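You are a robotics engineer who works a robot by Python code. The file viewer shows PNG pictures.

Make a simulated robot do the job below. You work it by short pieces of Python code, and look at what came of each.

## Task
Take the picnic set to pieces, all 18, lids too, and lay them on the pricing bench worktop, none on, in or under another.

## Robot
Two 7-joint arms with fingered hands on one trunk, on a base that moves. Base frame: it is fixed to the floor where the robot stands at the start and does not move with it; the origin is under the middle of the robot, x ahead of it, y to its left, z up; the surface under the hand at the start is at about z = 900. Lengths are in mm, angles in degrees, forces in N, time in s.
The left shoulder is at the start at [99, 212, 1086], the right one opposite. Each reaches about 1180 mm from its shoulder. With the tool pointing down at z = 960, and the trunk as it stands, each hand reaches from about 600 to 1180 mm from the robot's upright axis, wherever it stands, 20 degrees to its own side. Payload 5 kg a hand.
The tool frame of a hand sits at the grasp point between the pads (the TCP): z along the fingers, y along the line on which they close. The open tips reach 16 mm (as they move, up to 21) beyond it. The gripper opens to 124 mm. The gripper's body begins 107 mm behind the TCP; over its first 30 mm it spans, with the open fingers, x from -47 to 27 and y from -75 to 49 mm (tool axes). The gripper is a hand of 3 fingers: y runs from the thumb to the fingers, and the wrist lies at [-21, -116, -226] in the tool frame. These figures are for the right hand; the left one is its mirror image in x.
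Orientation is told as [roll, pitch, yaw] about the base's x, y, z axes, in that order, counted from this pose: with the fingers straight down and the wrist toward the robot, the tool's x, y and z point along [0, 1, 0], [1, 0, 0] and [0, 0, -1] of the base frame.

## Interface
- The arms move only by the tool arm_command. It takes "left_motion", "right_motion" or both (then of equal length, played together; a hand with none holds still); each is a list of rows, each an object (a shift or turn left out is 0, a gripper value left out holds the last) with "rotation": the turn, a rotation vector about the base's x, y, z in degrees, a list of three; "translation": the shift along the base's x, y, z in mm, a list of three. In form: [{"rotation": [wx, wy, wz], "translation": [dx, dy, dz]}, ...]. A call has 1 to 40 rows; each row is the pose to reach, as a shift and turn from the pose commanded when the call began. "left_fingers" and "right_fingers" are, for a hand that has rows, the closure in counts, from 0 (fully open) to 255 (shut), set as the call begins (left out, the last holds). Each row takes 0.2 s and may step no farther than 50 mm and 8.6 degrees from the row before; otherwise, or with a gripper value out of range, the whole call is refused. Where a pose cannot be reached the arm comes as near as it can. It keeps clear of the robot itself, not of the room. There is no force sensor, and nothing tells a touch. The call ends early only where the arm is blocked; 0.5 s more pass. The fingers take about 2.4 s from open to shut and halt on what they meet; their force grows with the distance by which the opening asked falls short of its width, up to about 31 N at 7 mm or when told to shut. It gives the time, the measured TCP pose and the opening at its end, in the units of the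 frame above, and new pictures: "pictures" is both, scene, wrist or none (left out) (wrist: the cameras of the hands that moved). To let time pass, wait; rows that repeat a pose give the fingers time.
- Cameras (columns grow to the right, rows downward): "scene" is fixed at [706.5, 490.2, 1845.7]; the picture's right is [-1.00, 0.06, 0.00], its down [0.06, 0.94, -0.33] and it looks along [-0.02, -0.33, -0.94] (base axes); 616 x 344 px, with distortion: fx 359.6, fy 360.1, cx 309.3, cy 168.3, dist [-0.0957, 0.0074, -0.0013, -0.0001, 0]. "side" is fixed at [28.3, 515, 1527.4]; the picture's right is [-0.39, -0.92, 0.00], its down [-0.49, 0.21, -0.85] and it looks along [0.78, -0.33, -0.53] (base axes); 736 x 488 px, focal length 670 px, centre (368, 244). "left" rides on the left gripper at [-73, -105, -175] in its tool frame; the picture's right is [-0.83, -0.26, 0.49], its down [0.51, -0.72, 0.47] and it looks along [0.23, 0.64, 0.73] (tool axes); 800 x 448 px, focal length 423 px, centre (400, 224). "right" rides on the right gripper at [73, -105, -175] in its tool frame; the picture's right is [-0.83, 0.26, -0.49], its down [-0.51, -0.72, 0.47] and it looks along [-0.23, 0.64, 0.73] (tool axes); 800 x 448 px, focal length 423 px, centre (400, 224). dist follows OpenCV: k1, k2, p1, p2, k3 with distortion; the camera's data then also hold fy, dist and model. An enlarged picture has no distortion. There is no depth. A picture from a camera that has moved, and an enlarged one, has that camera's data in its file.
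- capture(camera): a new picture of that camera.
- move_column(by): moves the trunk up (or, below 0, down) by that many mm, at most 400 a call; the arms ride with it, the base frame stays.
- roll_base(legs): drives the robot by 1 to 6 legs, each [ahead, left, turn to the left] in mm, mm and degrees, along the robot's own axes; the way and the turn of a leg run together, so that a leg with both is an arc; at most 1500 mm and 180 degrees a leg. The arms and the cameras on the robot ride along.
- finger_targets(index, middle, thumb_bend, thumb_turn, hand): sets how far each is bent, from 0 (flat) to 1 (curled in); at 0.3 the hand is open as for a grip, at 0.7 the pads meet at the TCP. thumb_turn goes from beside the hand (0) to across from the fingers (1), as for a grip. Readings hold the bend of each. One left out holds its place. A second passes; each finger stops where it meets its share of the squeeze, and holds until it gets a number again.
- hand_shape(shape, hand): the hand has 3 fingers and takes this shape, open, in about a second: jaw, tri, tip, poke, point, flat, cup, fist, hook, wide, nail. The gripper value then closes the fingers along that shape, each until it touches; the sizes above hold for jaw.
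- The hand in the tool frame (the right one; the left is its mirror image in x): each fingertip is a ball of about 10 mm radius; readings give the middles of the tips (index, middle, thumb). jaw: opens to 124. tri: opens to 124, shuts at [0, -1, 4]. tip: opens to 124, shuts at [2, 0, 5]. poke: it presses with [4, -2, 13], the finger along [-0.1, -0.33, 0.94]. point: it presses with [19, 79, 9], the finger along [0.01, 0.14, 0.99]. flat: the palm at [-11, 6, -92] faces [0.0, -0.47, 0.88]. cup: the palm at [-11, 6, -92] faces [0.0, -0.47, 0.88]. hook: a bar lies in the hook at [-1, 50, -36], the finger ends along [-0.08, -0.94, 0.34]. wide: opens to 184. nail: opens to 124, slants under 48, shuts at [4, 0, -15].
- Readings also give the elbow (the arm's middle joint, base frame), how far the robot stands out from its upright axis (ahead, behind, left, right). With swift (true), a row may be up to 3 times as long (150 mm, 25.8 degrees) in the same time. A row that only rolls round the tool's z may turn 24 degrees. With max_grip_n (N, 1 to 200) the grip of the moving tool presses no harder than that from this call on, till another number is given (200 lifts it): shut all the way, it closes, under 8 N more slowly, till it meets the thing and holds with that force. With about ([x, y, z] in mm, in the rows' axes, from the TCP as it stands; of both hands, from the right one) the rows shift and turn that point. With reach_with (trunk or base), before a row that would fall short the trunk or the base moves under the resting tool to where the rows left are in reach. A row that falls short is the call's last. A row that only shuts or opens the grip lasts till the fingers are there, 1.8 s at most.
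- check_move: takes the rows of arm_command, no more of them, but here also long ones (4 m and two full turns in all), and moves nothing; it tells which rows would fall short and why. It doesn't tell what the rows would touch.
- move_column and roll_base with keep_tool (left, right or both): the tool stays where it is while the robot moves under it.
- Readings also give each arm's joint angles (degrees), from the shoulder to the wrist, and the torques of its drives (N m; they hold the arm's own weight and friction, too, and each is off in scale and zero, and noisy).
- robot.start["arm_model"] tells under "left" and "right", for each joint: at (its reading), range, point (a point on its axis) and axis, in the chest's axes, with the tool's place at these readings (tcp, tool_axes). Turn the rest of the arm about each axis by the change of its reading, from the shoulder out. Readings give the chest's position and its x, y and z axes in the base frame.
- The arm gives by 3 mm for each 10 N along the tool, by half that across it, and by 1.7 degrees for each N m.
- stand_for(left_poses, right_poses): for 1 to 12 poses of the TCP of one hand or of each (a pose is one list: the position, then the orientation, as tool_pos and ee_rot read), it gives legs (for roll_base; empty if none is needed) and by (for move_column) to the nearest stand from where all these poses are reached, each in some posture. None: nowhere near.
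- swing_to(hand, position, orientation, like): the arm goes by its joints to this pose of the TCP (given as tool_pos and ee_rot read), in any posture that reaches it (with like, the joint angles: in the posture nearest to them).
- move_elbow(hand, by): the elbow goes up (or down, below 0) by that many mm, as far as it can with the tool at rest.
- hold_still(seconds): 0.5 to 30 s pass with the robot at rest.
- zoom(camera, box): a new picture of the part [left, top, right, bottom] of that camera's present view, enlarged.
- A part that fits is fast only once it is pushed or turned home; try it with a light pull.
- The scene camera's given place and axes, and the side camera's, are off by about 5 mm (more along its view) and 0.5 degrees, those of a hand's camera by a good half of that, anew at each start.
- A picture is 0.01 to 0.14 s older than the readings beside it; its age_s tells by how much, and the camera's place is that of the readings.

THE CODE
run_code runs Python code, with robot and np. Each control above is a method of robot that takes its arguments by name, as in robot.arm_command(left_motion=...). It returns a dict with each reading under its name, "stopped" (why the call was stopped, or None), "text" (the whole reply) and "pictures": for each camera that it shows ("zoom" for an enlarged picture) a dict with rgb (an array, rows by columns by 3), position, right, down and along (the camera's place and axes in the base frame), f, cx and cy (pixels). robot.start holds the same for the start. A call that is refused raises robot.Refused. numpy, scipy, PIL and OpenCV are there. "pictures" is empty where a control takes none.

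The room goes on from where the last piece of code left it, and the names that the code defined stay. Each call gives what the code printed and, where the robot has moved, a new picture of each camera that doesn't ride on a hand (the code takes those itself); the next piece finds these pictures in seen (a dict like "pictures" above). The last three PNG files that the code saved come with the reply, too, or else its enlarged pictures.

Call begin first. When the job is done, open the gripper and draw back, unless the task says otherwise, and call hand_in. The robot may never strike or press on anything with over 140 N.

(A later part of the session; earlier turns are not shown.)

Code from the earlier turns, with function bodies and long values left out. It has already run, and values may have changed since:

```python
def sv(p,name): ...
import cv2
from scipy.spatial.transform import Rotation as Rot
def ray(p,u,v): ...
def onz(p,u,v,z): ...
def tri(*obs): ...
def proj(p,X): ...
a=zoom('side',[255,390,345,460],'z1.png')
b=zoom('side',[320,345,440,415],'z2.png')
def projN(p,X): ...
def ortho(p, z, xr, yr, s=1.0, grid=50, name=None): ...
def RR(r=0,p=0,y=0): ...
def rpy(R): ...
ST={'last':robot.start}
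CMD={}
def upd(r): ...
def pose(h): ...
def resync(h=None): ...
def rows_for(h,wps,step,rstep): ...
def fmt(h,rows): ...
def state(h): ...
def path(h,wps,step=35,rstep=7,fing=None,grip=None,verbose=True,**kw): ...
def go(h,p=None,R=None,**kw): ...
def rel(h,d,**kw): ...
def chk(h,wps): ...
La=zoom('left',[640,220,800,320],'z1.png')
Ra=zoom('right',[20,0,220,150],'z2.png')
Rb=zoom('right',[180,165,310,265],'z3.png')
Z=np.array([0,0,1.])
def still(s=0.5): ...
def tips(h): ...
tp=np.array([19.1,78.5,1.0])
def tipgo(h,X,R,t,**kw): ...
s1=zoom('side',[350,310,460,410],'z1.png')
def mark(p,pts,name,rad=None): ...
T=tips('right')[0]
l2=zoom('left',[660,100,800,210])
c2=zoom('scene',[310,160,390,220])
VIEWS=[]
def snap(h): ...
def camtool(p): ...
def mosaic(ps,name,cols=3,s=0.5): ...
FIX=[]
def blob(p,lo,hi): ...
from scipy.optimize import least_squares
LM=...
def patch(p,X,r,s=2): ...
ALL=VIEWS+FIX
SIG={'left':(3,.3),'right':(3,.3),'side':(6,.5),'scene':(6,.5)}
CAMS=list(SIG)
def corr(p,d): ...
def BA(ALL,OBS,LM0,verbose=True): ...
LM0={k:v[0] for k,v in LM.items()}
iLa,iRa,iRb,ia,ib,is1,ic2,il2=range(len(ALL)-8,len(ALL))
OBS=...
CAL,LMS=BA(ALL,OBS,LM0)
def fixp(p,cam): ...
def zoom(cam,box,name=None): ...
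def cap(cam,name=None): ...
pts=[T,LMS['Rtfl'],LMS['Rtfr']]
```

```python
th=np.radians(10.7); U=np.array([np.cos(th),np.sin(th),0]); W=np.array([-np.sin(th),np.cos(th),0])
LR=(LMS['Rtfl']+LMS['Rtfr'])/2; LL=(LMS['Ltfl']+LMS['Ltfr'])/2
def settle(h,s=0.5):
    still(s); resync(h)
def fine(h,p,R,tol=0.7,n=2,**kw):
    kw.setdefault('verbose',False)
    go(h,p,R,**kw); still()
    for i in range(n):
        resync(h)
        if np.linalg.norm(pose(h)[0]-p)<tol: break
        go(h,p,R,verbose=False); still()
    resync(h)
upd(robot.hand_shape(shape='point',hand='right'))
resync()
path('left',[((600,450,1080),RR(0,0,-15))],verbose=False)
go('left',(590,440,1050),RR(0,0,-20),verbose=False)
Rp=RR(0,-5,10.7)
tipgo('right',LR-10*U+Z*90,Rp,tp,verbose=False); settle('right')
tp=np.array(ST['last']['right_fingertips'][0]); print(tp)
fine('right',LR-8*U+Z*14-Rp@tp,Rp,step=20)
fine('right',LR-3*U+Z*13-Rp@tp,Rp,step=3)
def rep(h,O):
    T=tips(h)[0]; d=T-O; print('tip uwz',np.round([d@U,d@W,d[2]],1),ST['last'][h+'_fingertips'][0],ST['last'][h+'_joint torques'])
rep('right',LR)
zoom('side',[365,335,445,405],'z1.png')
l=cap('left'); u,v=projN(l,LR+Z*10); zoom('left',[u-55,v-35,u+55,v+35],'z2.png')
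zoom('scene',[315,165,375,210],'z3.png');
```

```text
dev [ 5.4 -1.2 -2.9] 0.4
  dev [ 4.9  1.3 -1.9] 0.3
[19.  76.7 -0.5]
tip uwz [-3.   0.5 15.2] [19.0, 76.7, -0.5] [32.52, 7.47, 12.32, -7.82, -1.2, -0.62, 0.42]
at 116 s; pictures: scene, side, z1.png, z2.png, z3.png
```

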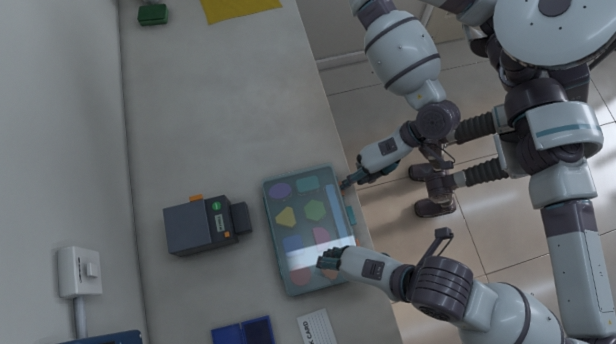

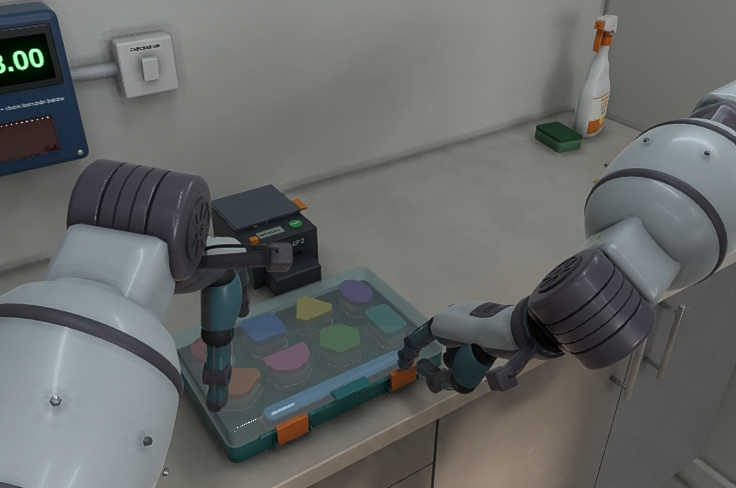

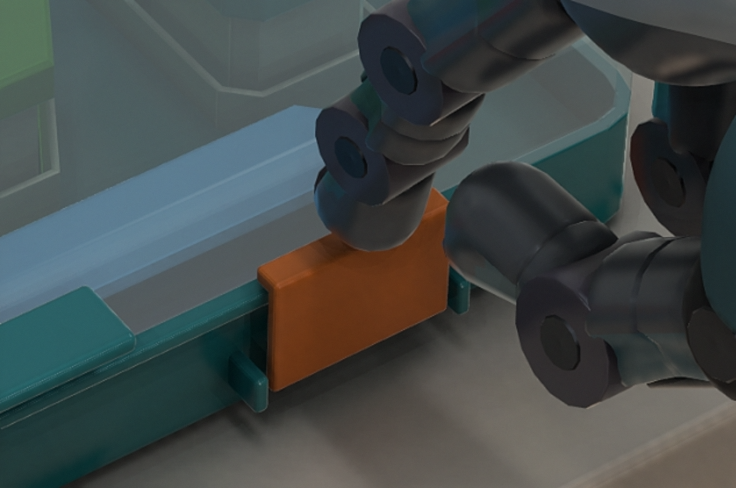

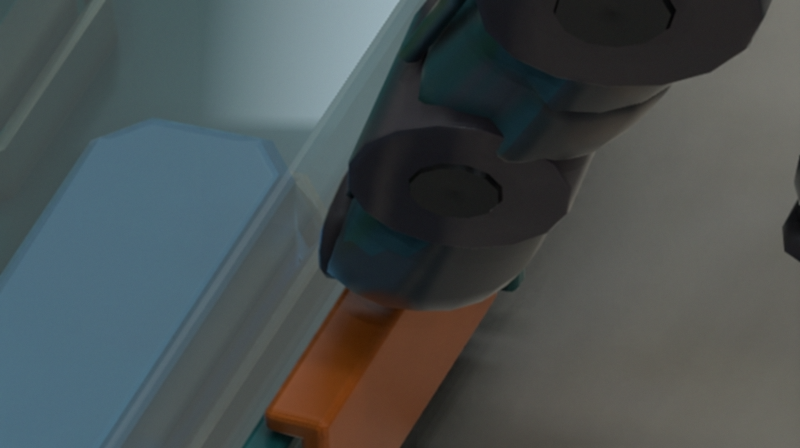

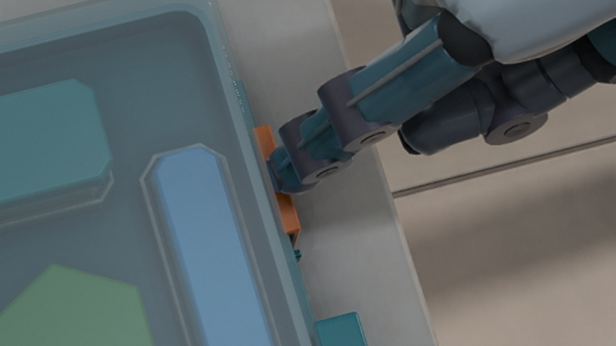

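```python
for i in range(6):
    rel('right',-2*Z+(0.5*U if i<2 else 0),verbose=False); print((pose('right')[0]-CMD['right'][0]).round(1),end=' '); rep('right',LR)
zoom('side',[365,335,445,405],'z1.png')
zoom('left',[u-55,v-35,u+55,v+35],'z2.png');
```

```text
[ 0.8 -0.1 -0.4] tip uwz [-1.7  0.1 12.6] [19.0, 76.7, -0.5] [31.92, 6.77, 13.16, -9.14, -1.32, -0.72, 0.58]
[ 1.1 -1.3  0.5] tip uwz [-1.1 -1.1 11.5] [19.0, 76.7, -0.5] [31.01, 8.81, 12.65, -7.92, -1.35, -0.65, 0.52]
[ 1.3 -0.8 -1.4] tip uwz [-0.1 -1.1  7.2] [18.6, 77.4, 0.1] [33.26, 7.14, 13.28, -10.15, -1.22, -0.66, 0.85]
[0.4 0.9 2.2] tip uwz [-1.1  1.3  8.9] [19.1, 76.9, 0.1] [31.03, 6.62, 12.08, -9.07, -1.02, -0.81, 0.49]
[0.6 0.  1.6] tip uwz [0.1 1.  7.4] [19.6, 78.2, -0.6] [31.53, 5.99, 10.12, -7.55, -0.59, -0.68, 0.62]
[-0.6 -1.7  2.9] tip uwz [-1.5 -0.5  7. ] [19.6, 78.2, -0.6] [29.42, 6.69, 11.29, -7.13, -0.35, -0.45, 0.27]
at 120 s; pictures: scene, side, z1.png, z2.png
```

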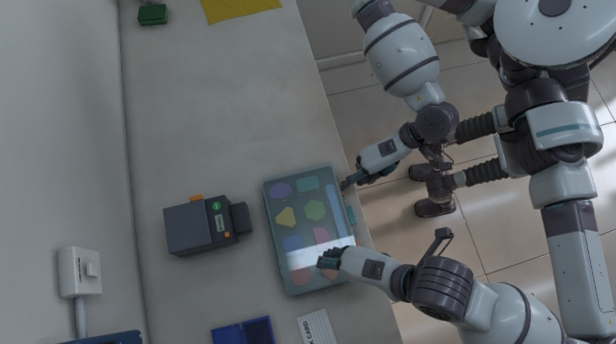

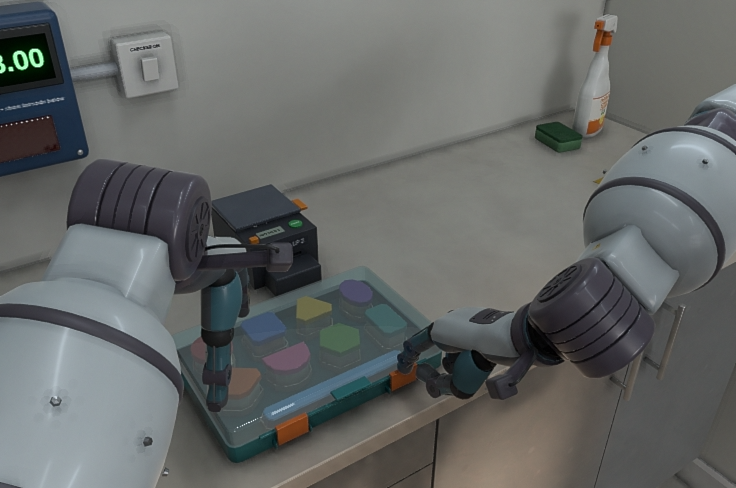

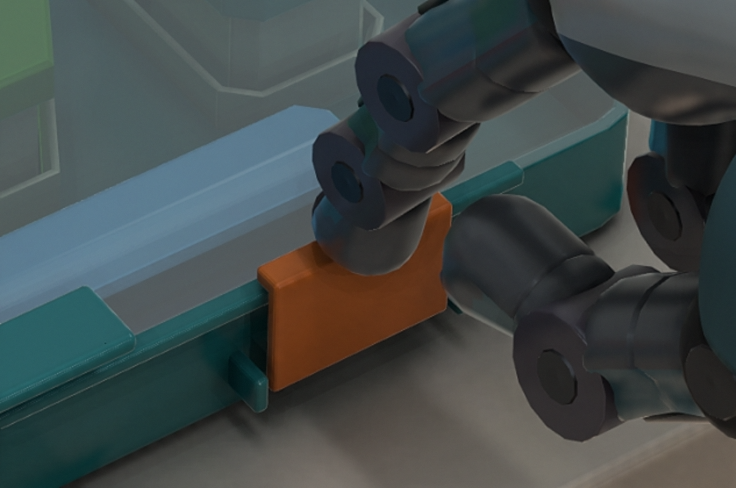

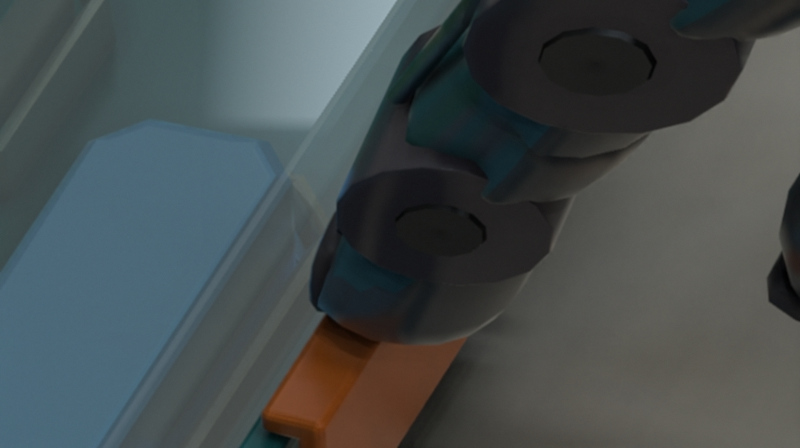

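```python
rel('right',-3*Z,verbose=False); rep('right',LR)
for i in range(4):
    rel('right',-3*U,step=1.5,verbose=False); print((pose('right')[0]-CMD['right'][0]).round(1),end=' '); rep('right',LR)
zoom('side',[365,335,445,405],'z1.png')
zoom('left',[u-55,v-25,u+55,v+45],'z2.png');
```

```text
dev [-0.3  0.3  5.3] 1.1
tip uwz [-0.8  0.6  6.7] [18.8, 78.2, -0.1] [28.5, 6.2, 9.26, -7.55, 0.5, -0.18, 0.17]
[-0.  -0.6  3.3] tip uwz [-2.5  0.3  6.3] [19.7, 79.6, -1.4] [29.63, 6.35, 8.07, -8.28, 0.16, -0.1, 0.4]
  dev [ 2.5 -0.3  4.7] 1.3
[ 2.5 -0.3  4.7] tip uwz [-3.3 -0.5  7.5] [18.9, 79.2, -1.0] [28.57, 5.88, 8.37, -6.36, 1.1, -0.04, 0.41]
[ 0.6 -0.3  3.2] tip uwz [-10.2   0.1   3.6] [19.0, 77.0, 1.4] [27.82, 4.98, 6.96, -6.72, 0.69, -0.22, 0.35]
  dev [-0.2 -0.5  4.5] 1.4
[-0.2 -0.5  4.5] tip uwz [-16.6  -0.7   5.6] [18.0, 74.5, 0.2] [26.85, 7.62, 8.18, -9.68, 0.3, -0.67, 0.22]
at 123 s; pictures: scene, side, z1.png, z2.png
```

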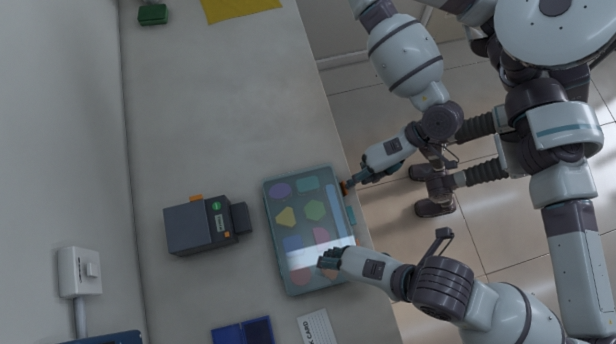

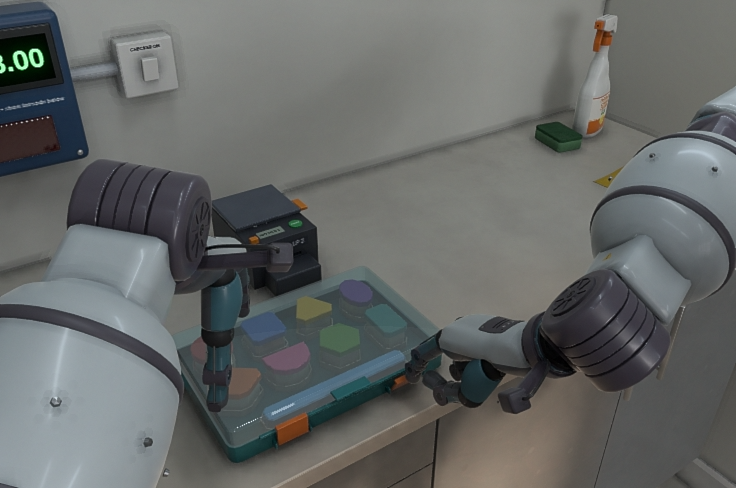

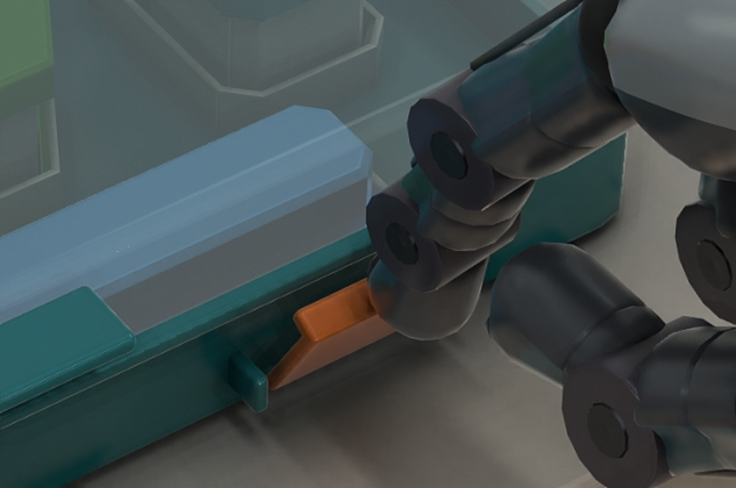

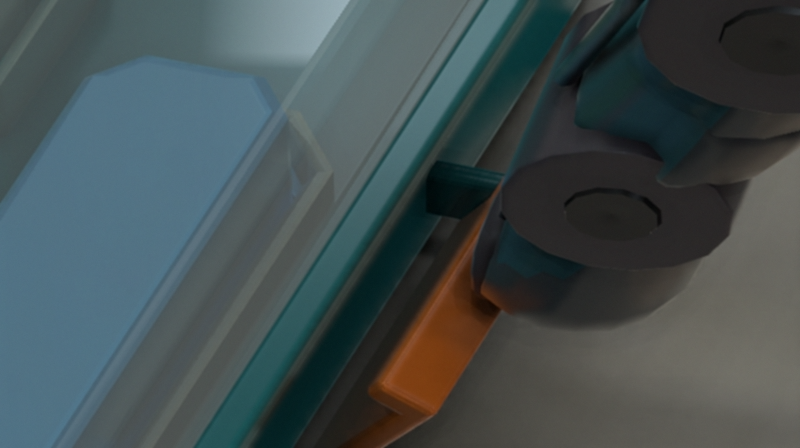

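```python
def latch_pt(O,u_,z_): return O+U*u_+Z*z_-Rp@tp
path('right',[(latch_pt(LR,-13,14),Rp),(latch_pt(LR,-6,12),Rp),(latch_pt(LR,-7,6),Rp),(latch_pt(LR,-13,1),Rp),(latch_pt(LR,-20,-6),Rp)],step=3,verbose=False)
print((pose('right')[0]-CMD['right'][0]).round(1),end=' '); rep('right',LR)
path('right',[(latch_pt(LR,-20,20),Rp),(latch_pt(LR,-25,60),Rp)],step=10)
zoom('side',[365,335,445,405],'z1.png')
zoom('left',[u-55,v-25,u+55,v+45],'z2.png');
```

```text
[ 0.2 -0.6  3.7] tip uwz [-21.3  -0.6  -1.2] [19.3, 75.4, -0.5] [31.38, 7.69, 8.33, -9.41, -0.36, -0.91, 0.56]
right t=129.6 pos=[500.9, 185.5, 990.7] rot=[-0.2, -4.7, 10.5] w=119.0 J=[150.7, 10.6, -90.8, 128.9, 71.7, -91.2, 109.3]
at 130 s; pictures: scene, side, z1.png, z2.png
```

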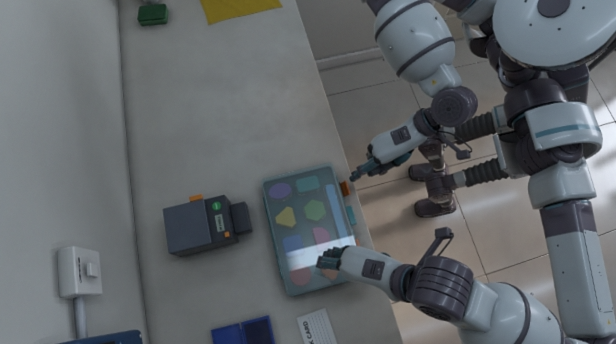

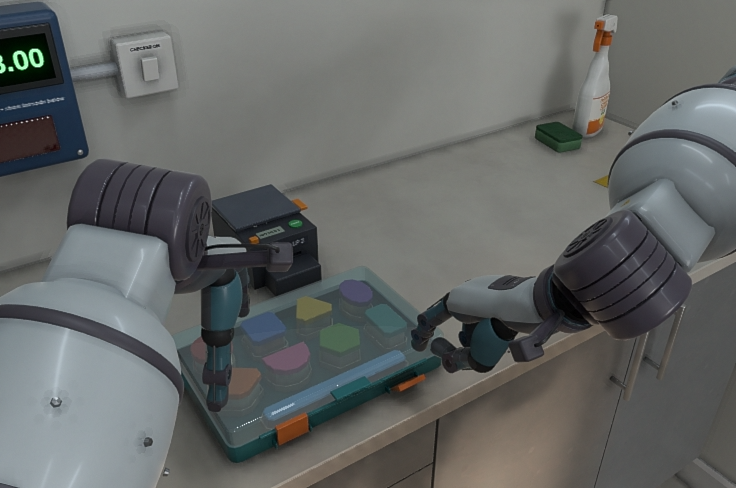

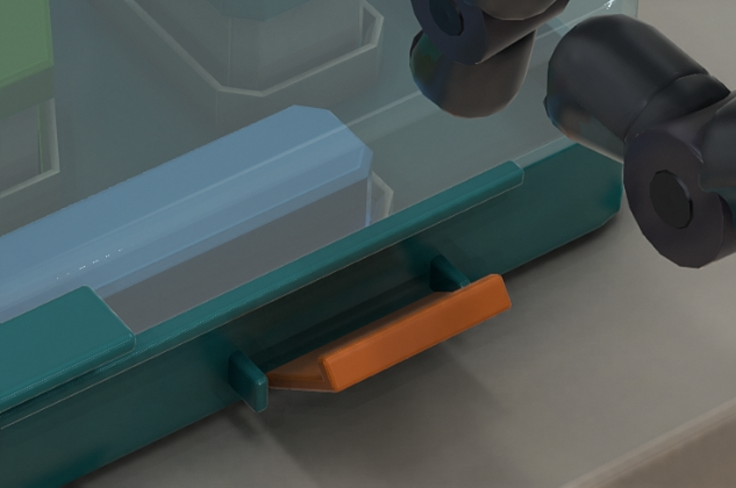

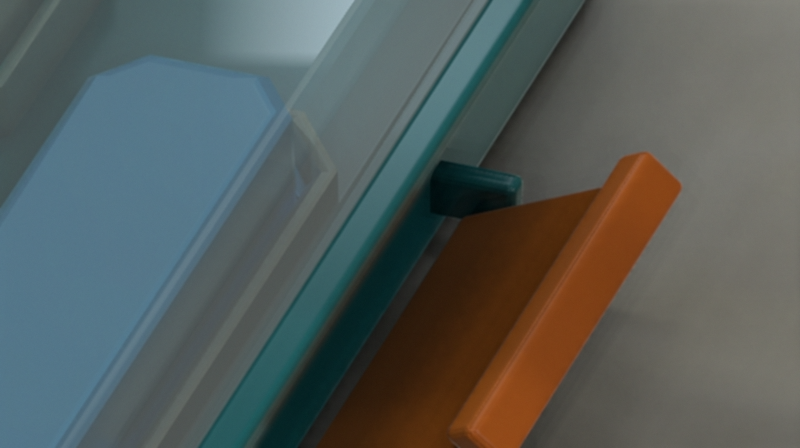

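```python
go('right',(560,90,1030),RR(0,0,25),verbose=False)
upd(robot.hand_shape(shape='point',hand='left')); still(1)
tpl=np.array([-19.0,77.5,0.3]); print(ST['last']['left_fingertips'])
OFF={}
def autosync(h,n=4):
    # average several noisy readings in free air to tie CMD to the true pose
    es=[];rs=[]
    for i in range(n):
        go(h,CMD[h][0]+Z*(1.0 if i%2==0 else -1.0),None,verbose=False)
        p,R=pose(h); es.append(p-CMD[h][0]); rs.append(Rot.from_matrix(R@CMD[h][1].T).as_rotvec())
    e=np.mean(es,0); r=np.mean(rs,0); CMD[h]=(CMD[h][0]+e,Rot.from_rotvec(r).as_matrix()@CMD[h][1])
    print('autosync',h,e.round(1),np.degrees(r).round(2),'sd',np.std(es,0).round(1))
def lp(u_,z_): return LL+U*u_+Z*z_-Rp@tpl
print(chk('left',[(lp(-10,70),Rp),(lp(-3,0),Rp),(lp(-25,-5),Rp)]))
go('left',lp(-10,80),Rp,step=25,rstep=5,verbose=False); go('left',lp(-8,30),Rp,step=10); still(); autosync('left')
go('left',lp(-2,13),Rp,step=3); still(); rep('left',LL)
r=cap('right','r.png'); u,v=projN(r,LL+Z*5); print(u,v)
zoom('side',[250,385,340,460],'z1.png');
```

```text
[[-19.8, 78.0, -0.7], [14.5, -8.6, -69.3], [-23.2, 36.9, -32.6]]
left hand would fall short: row 1, 2, 3 (row 1: joint 4 at its end (1 is at the shoulder); short by 24.0 mm and 5.0 degrees; the last pose is in reach with the trunk moved by -200.0 mm; with reach_with the robot looks for a place from which the rows are in reach)
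left fingertips at the last pose, as now bent (base frame): [[545.0, 377.0, 930.0], [448.0, 391.0, 993.0], [503.0, 364.0, 960.0]]
  dev [19.6  7.5  3.2] 4.5
  dev [19.5  8.8 45.2] 4.7
left t=135.7 pos=[498.5, 393.1, 1005.2] rot=[0.2, -4.0, 6.1] w=0.1 J=[134.3, 98.8, -71.5, 143.9, 78.4, -80.9, 51.8]
  dev [19.7  8.3 45.2] 4.7
  dev [19.6  9.  45.3] 4.7
  dev [18.5  9.5 47.1] 4.7
  dev [18.5  9.4 48.1] 4.7
autosync left [19.1  9.  46.4] [ 0.07  0.92 -4.58] sd [0.6 0.5 1.2]
  dev [13.6  9.  61. ] 4.5
left t=138.9 pos=[498.5, 394.5, 1004.0] rot=[0.3, -3.4, 6.5] w=0.1 J=[134.0, 98.6, -71.3, 143.8, 78.4, -81.4, 52.2]
tip uwz [11.8  0.1 73.1] [-19.8, 78.0, -0.7] [4.41, -5.12, 13.32, -5.82, -1.25, 0.93, 0.23]
74.39424350828654 25.849812517792856
at 139 s; pictures: scene, side, r.png, z1.png
```

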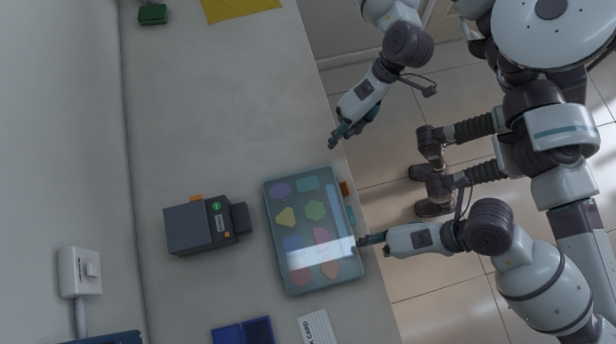

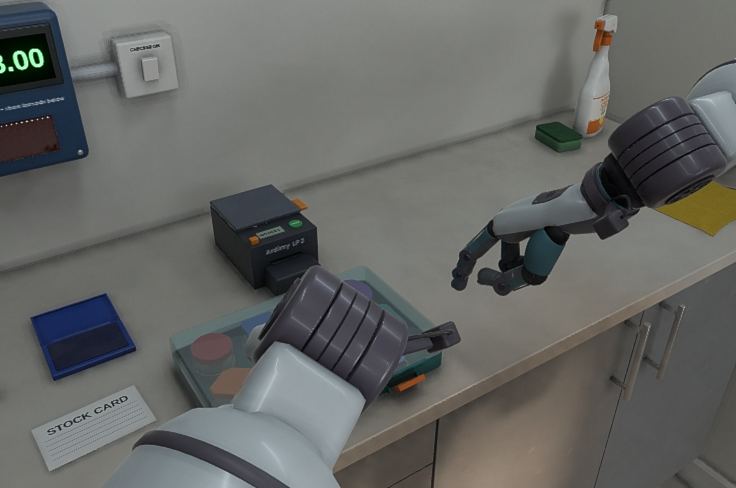

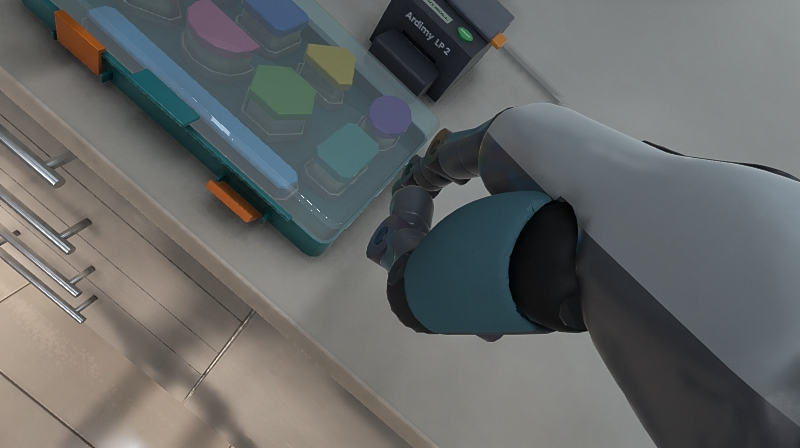

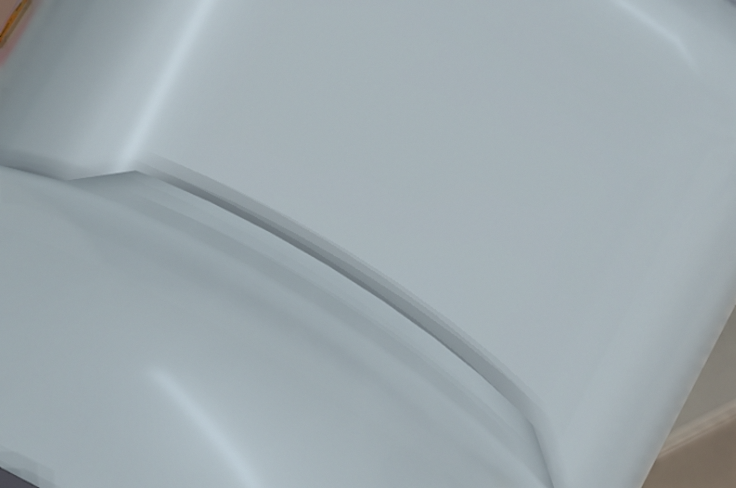

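```python
def path(h,wps,step=35,rstep=7,fing=None,grip=None,verbose=True,check=True,devtol=9,**kw):
    rows=rows_for(h,wps,step,rstep); r=None
    while rows:
        ch,rows=rows[:40],rows[40:]
        a={h+'_motion':fmt(h,ch)}
        if check:
            t=robot.check_move(**a)['text']
            if not t.startswith('every row'): raise RuntimeError('reach: '+t)
        if fing is not None: a[h+'_fingers']=int(round(fing))
        if grip is not None: a['max_grip_n']=grip
        r=upd(robot.arm_command(**a,**kw))
        CMD[h]=ch[-1]
        p,R=pose(h); e=np.linalg.norm(p-CMD[h][0]); er=np.degrees(Rot.from_matrix(R@CMD[h][1].T).magnitude())
        if r['stopped']:
            print('STOPPED',r['stopped'],'err',round(e,1),round(er,1)); print(state(h)); resync(h); raise RuntimeError('stopped')
        if e>4 or er>2.5: print('  dev',(p-CMD[h][0]).round(1),round(er,1))
        if e>devtol+6: print(r['text']); raise RuntimeError('large deviation')
    if verbose: print(state(h))
    return r
resync('left')
path('left',[((540,450,1070),RR(0,0,0)),((620,620,1080),RR(0,0,-35))])
upd(robot.hand_shape(shape='jaw',hand='left')); still(); autosync('left')
print(chk('right',[(latch_pt(LL,-10,70),Rp),(latch_pt(LL,-3,0),Rp),(latch_pt(LL,-25,-5),Rp)]))
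cap('left','l.png');
```

```text
left t=141.7 pos=[621.6, 619.7, 1081.2] rot=[-0.3, 0.1, -35.2] w=0.1 J=[129.5, 88.1, -65.1, 90.8, 109.6, -85.8, -28.0]
autosync left [-0.5 -0.9  0.6] [-0.09  0.18 -0.1 ] sd [0.2 0.6 0.4]
every row is in reach
right fingertips at the last pose, as now bent (base frame): [[543.0, 375.0, 931.0], [460.0, 327.0, 993.0], [500.0, 372.0, 960.0]]
at 147 s; pictures: scene, side, l.png
```

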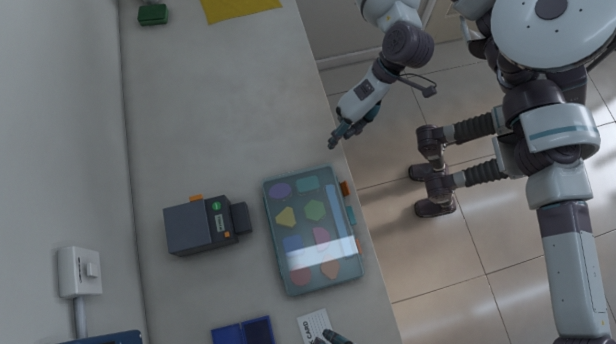

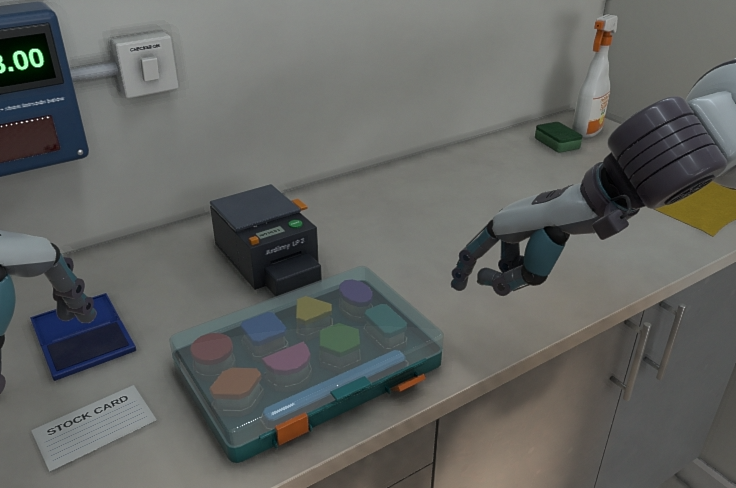

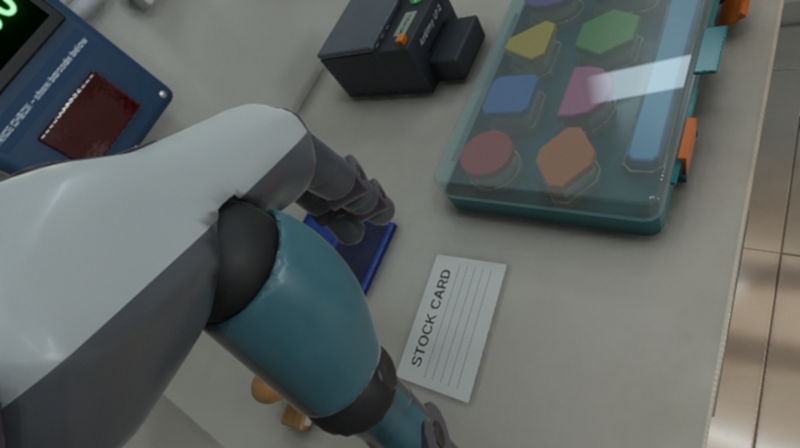

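```python
path('right',[(latch_pt(LR,-20,100),Rp),(latch_pt(LL,-10,90),Rp)],verbose=False)
go('right',latch_pt(LL,-8,30),Rp,step=10,verbose=False); still(); autosync('right',6)
go('right',latch_pt(LL,-1.5,12),Rp,step=3); still(); rep('right',LL)
l=cap('left'); u,v=projN(l,LL+Z*5); zoom('left',[u-55,v-35,u+55,v+35],'z2.png')
zoom('side',[250,385,340,460],'z1.png');
```

```text
autosync right [ 1.  -0.2  0.4] [-0.19  0.46 -0.41] sd [0.4 0.6 0.9]
right t=161.0 pos=[492.8, 346.4, 939.4] rot=[-0.3, -4.9, 10.8] w=119.0 J=[146.8, -9.6, -92.9, 110.8, 67.2, -91.8, 111.0]
tip uwz [-2.2 -3.  10.1] [17.7, 76.9, -0.2] [32.07, 11.74, 14.55, -9.63, -1.02, -0.63, 0.54]
at 163 s; pictures: scene, side, z2.png, z1.png
```

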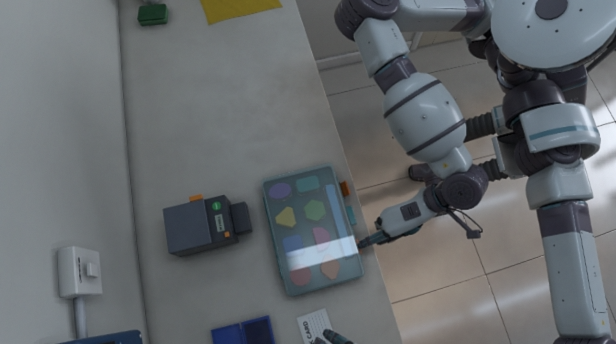

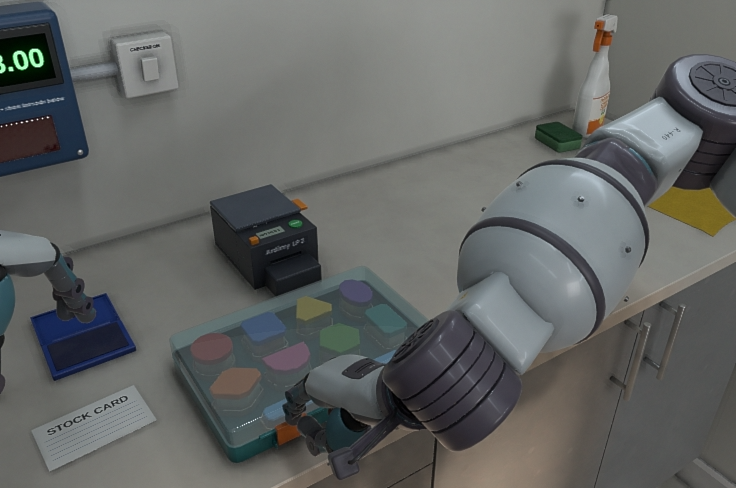

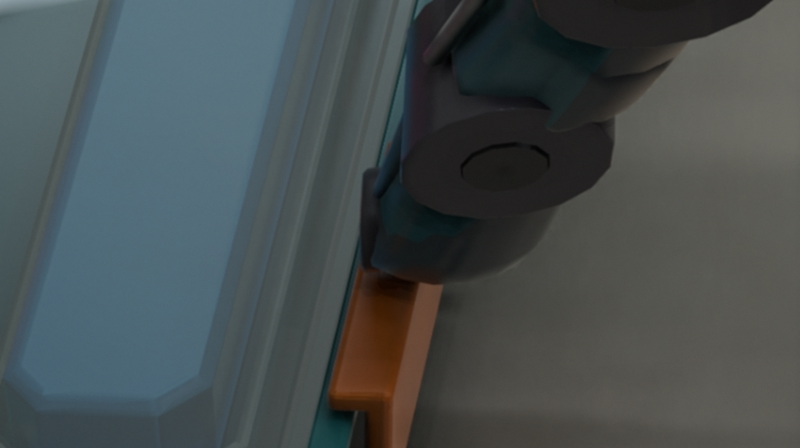

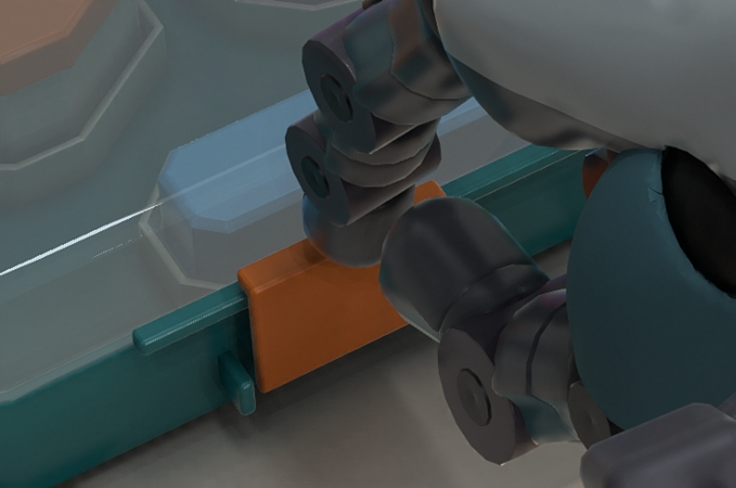

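```python
path('right',[(latch_pt(LL,-0.7,10),Rp),(latch_pt(LL,-0.7,1.5),Rp)],step=2,verbose=False); rep('right',LL)
path('right',[(latch_pt(LL,-13,1),Rp)],step=1.5,verbose=False); rep('right',LL)
zoom('left',[u-55,v-35,u+55,v+35],'z1.png')
path('right',[(latch_pt(LL,-13,14),Rp),(latch_pt(LL,-6,12),Rp),(latch_pt(LL,-7,6),Rp),(latch_pt(LL,-13,1),Rp),(latch_pt(LL,-20,-6),Rp)],step=3,verbose=False); rep('right',LL)
path('right',[(latch_pt(LL,-20,20),Rp),(latch_pt(LL,-25,70),Rp)],step=10,verbose=False)
go('right',(600,100,1060),RR(0,0,20))
zoom('left',[u-55,v-35,u+55,v+35],'z2.png')
zoom('side',[150,240,470,480],'z3.png');
```

```text
tip uwz [-1.6 -0.3  7.3] [18.4, 77.4, -1.1] [28.21, 9.9, 10.2, -9.64, -0.2, -0.25, 0.18]
tip uwz [-17.4  -0.    5. ] [18.6, 72.6, 0.9] [28.2, 10.34, 9.3, -9.62, -0.16, -0.82, 0.44]
tip uwz [-20.3  -0.   -7.5] [18.9, 76.8, 0.0] [30.74, 10.68, 13.92, -9.04, -1.26, -0.76, 0.61]
right t=179.2 pos=[598.5, 97.1, 1060.5] rot=[0.3, -0.3, 20.4] w=0.2 J=[146.6, 27.9, -82.8, 122.0, 78.0, -84.7, 76.1]
at 180 s; pictures: scene, side, z1.png, z2.png, z3.png
```

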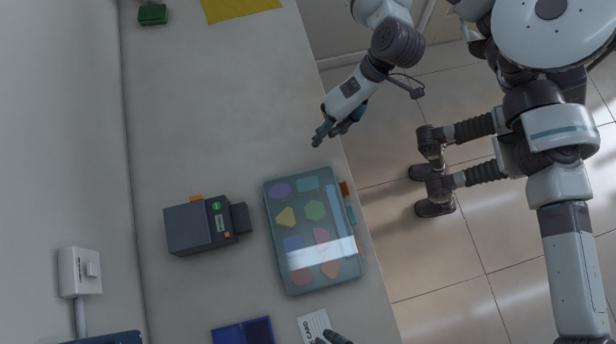

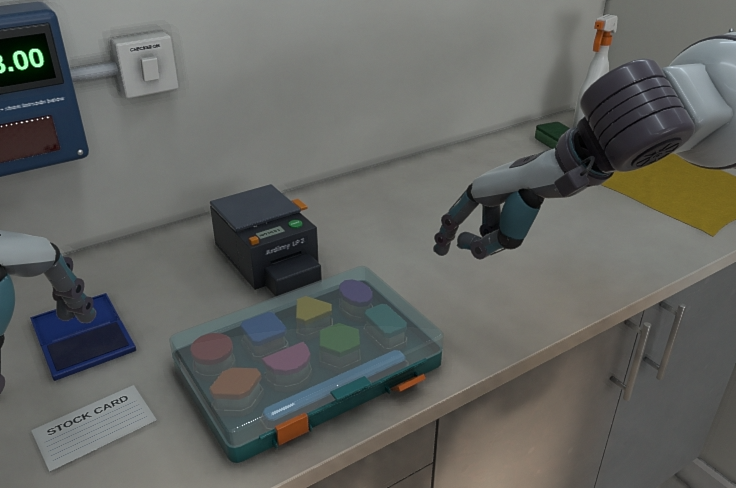

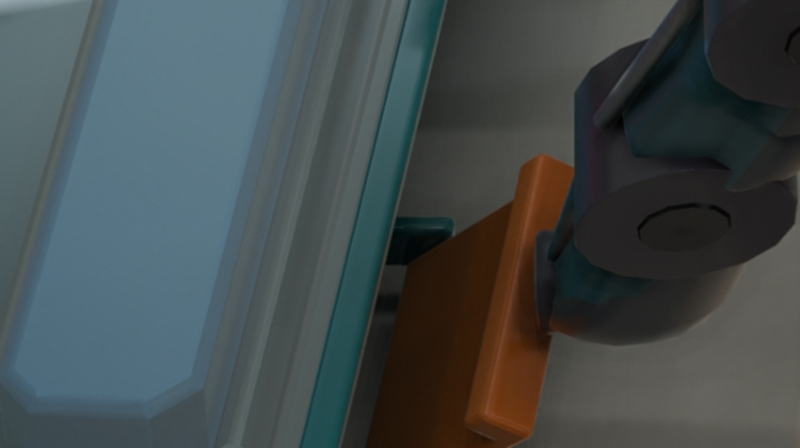

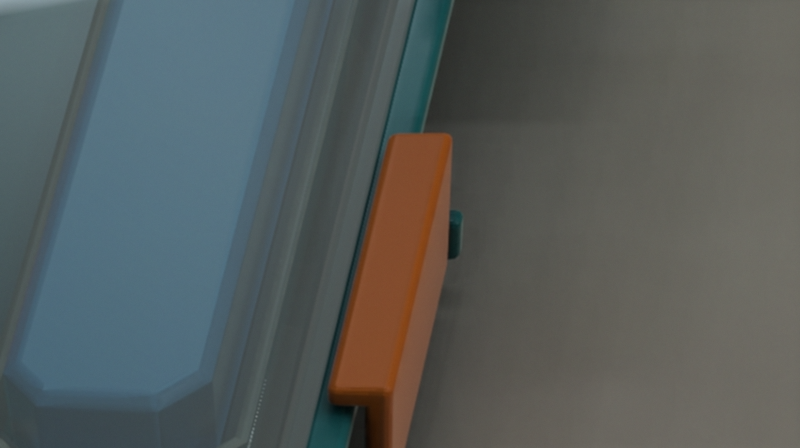

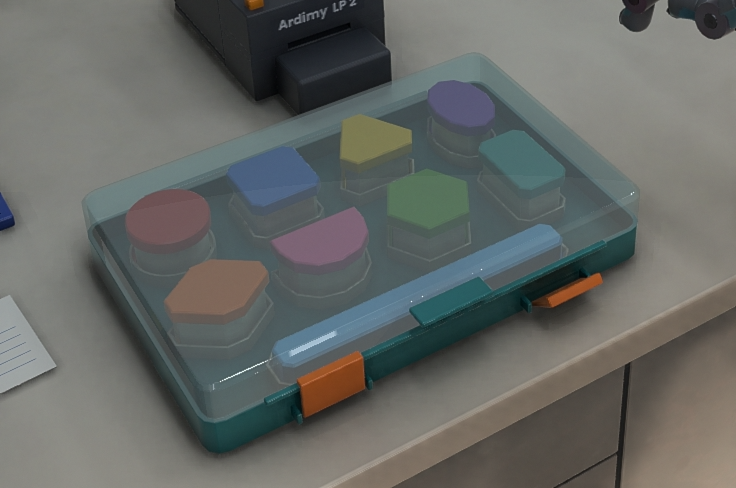

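```python
path('right',[(latch_pt(LR,-20,100),Rp),(latch_pt(LL,-10,90),Rp)],verbose=False)
go('right',latch_pt(LL,-8,30),Rp,step=10,verbose=False); still()
go('right',latch_pt(LL,-1.5,12),Rp,step=3,verbose=False); still(); rep('right',LL)
path('right',[(latch_pt(LL,-0.7,10),Rp),(latch_pt(LL,-0.7,1.5),Rp)],step=2,verbose=False); rep('right',LL)
path('right',[(latch_pt(LL,-9,1),Rp),(latch_pt(LL,-13,-3),Rp),(latch_pt(LL,-16,-7),Rp)],step=1.5,verbose=False); rep('right',LL)
zoom('left',[u-45,v-35,u+65,v+35],'z1.png');
```

```text
tip uwz [-1.3 -0.4 11.5] [18.9, 76.8, 0.0] [31.95, 13.8, 14.27, -9.18, -1.17, -0.63, 0.45]
  dev [-1.4 -0.2  4.4] 1.3
tip uwz [-1.2 -0.3  8.5] [18.4, 77.9, -1.3] [28.57, 9.38, 9.57, -8.11, 0.1, -0.44, 0.24]
tip uwz [-27.2  -0.1 -11.1] [18.5, 66.3, 3.3] [30.52, 11.96, 12.51, -9.53, -1.45, -0.93, 0.53]
at 196 s; pictures: scene, side, z1.png
```

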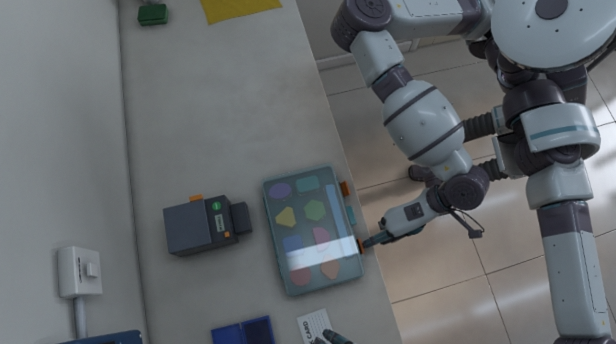

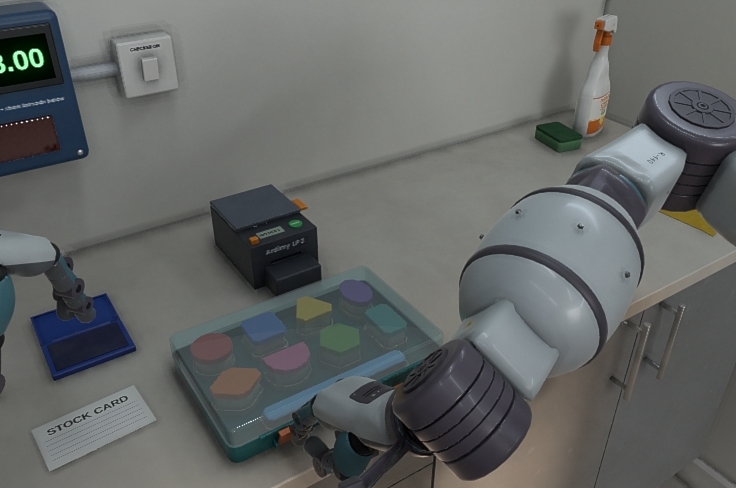

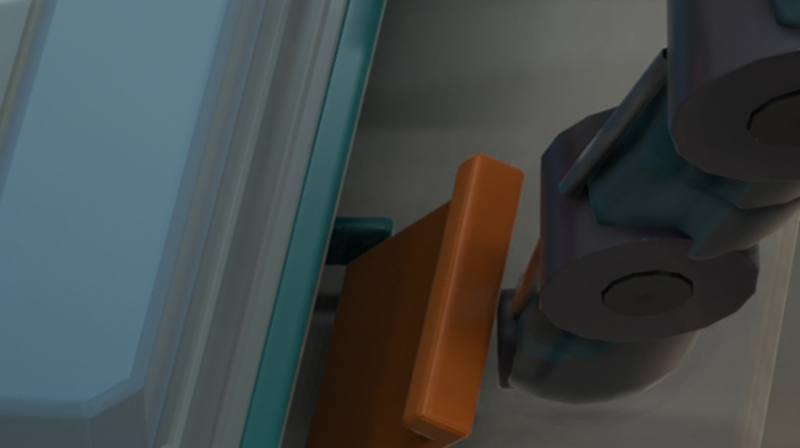

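```python
path('right',[(latch_pt(LL,-42,-7),Rp),(latch_pt(LL,-42,25),Rp)],step=4,verbose=False); still(1); rep('right',LL)
lz=zoom('left',[u-45,v-30,u+65,v+45],'z1.png')
sz=zoom('side',[250,385,340,460],'z2.png');
```

```text
tip uwz [-39.8   1.1  25.3] [19.3, 78.4, 0.1] [29.62, 12.61, 14.98, -8.54, -1.12, -0.64, 0.63]
at 204 s; pictures: scene, side, z1.png, z2.png
```

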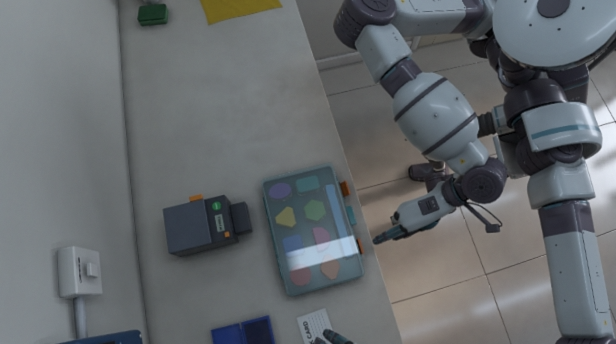

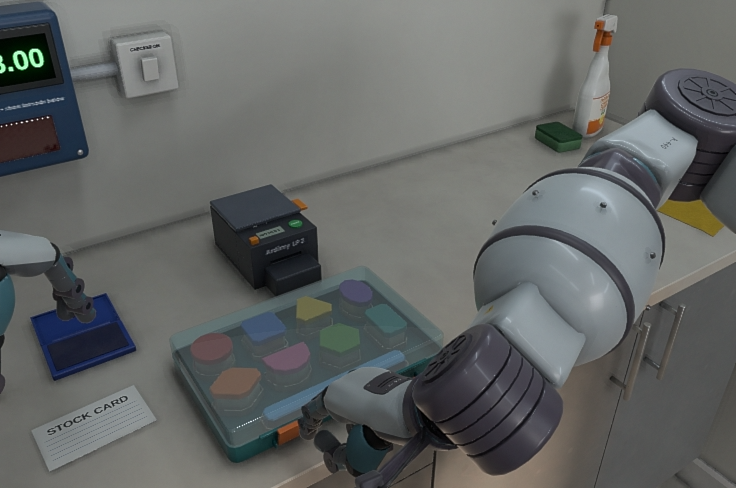

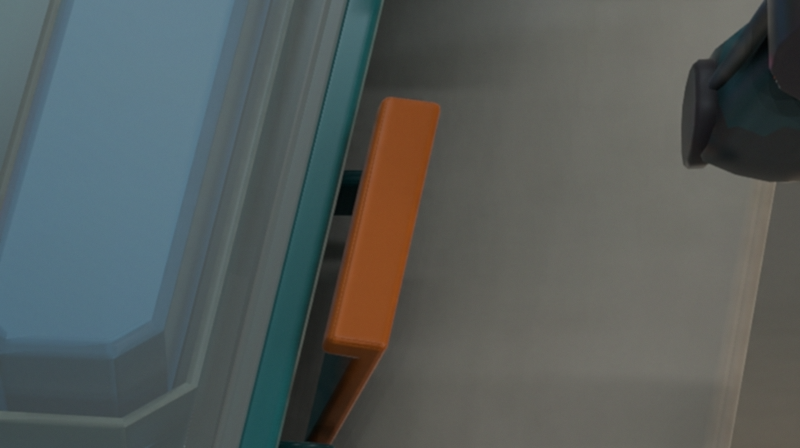

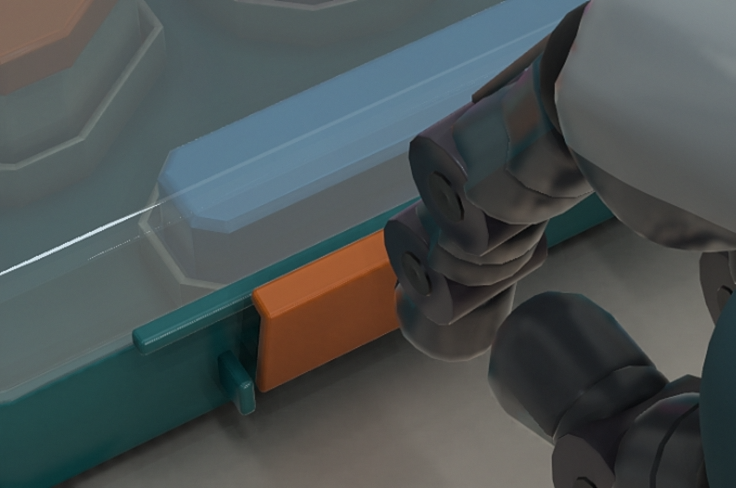

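```python
path('right',[(latch_pt(LL,-10,22),Rp),(latch_pt(LL,-1,14),Rp)],step=4,verbose=False)
path('right',[(latch_pt(LL,-0.5,3),Rp),(latch_pt(LL,-12,2),Rp)],step=1.5,verbose=False); rep('right',LL)
path('right',[(latch_pt(LL,-15,8),Rp),(latch_pt(LL,-15,16),Rp),(latch_pt(LL,-2,16),Rp)],step=3,verbose=False); still(); rep('right',LL)
lz=zoom('left',[u-45,v-30,u+65,v+45],'z1.png')
```

```text
tip uwz [-11.6  -1.    0.7] [18.6, 75.8, 0.0] [30.6, 9.74, 14.41, -7.4, -0.9, -0.76, 0.62]
tip uwz [-3.   0.2 16.2] [18.8, 78.3, -0.1] [31.53, 11.03, 14.38, -7.58, -1.18, -0.69, 0.45]
at 217 s; pictures: scene, side, z1.png
```

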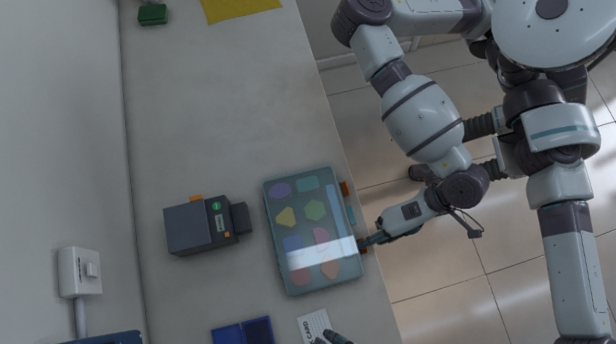

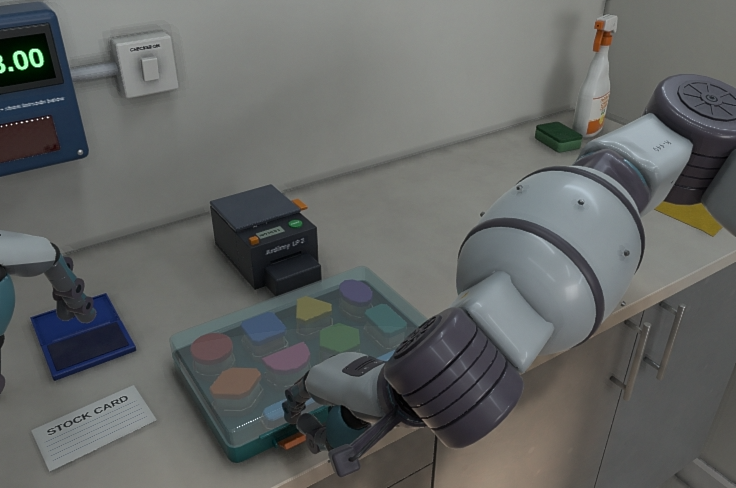

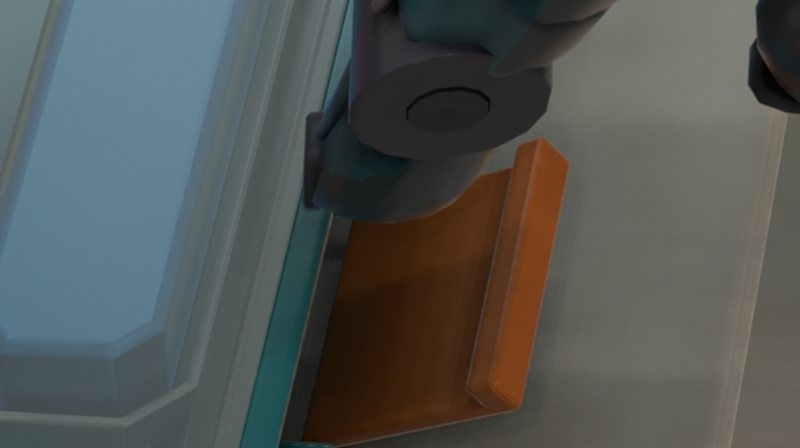

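```python
path('right',[(latch_pt(LL,-4,40),Rp),(latch_pt(LL,-10,110),Rp)],step=15,verbose=False)
path('right',[((650,200,1090),RR(0,0,30)),((830,120,1060),RR(0,10,70))],verbose=False)
upd(robot.hand_shape(shape='tip',hand='right')); still(1)
rr=cap('right','r.png')
lz=zoom('left',[420,120,720,260],'z1.png')
cz=zoom('scene',[230,160,390,300],'z2.png')
```

```text
at 229 s; pictures: scene, side, r.png, z1.png, z2.png
```

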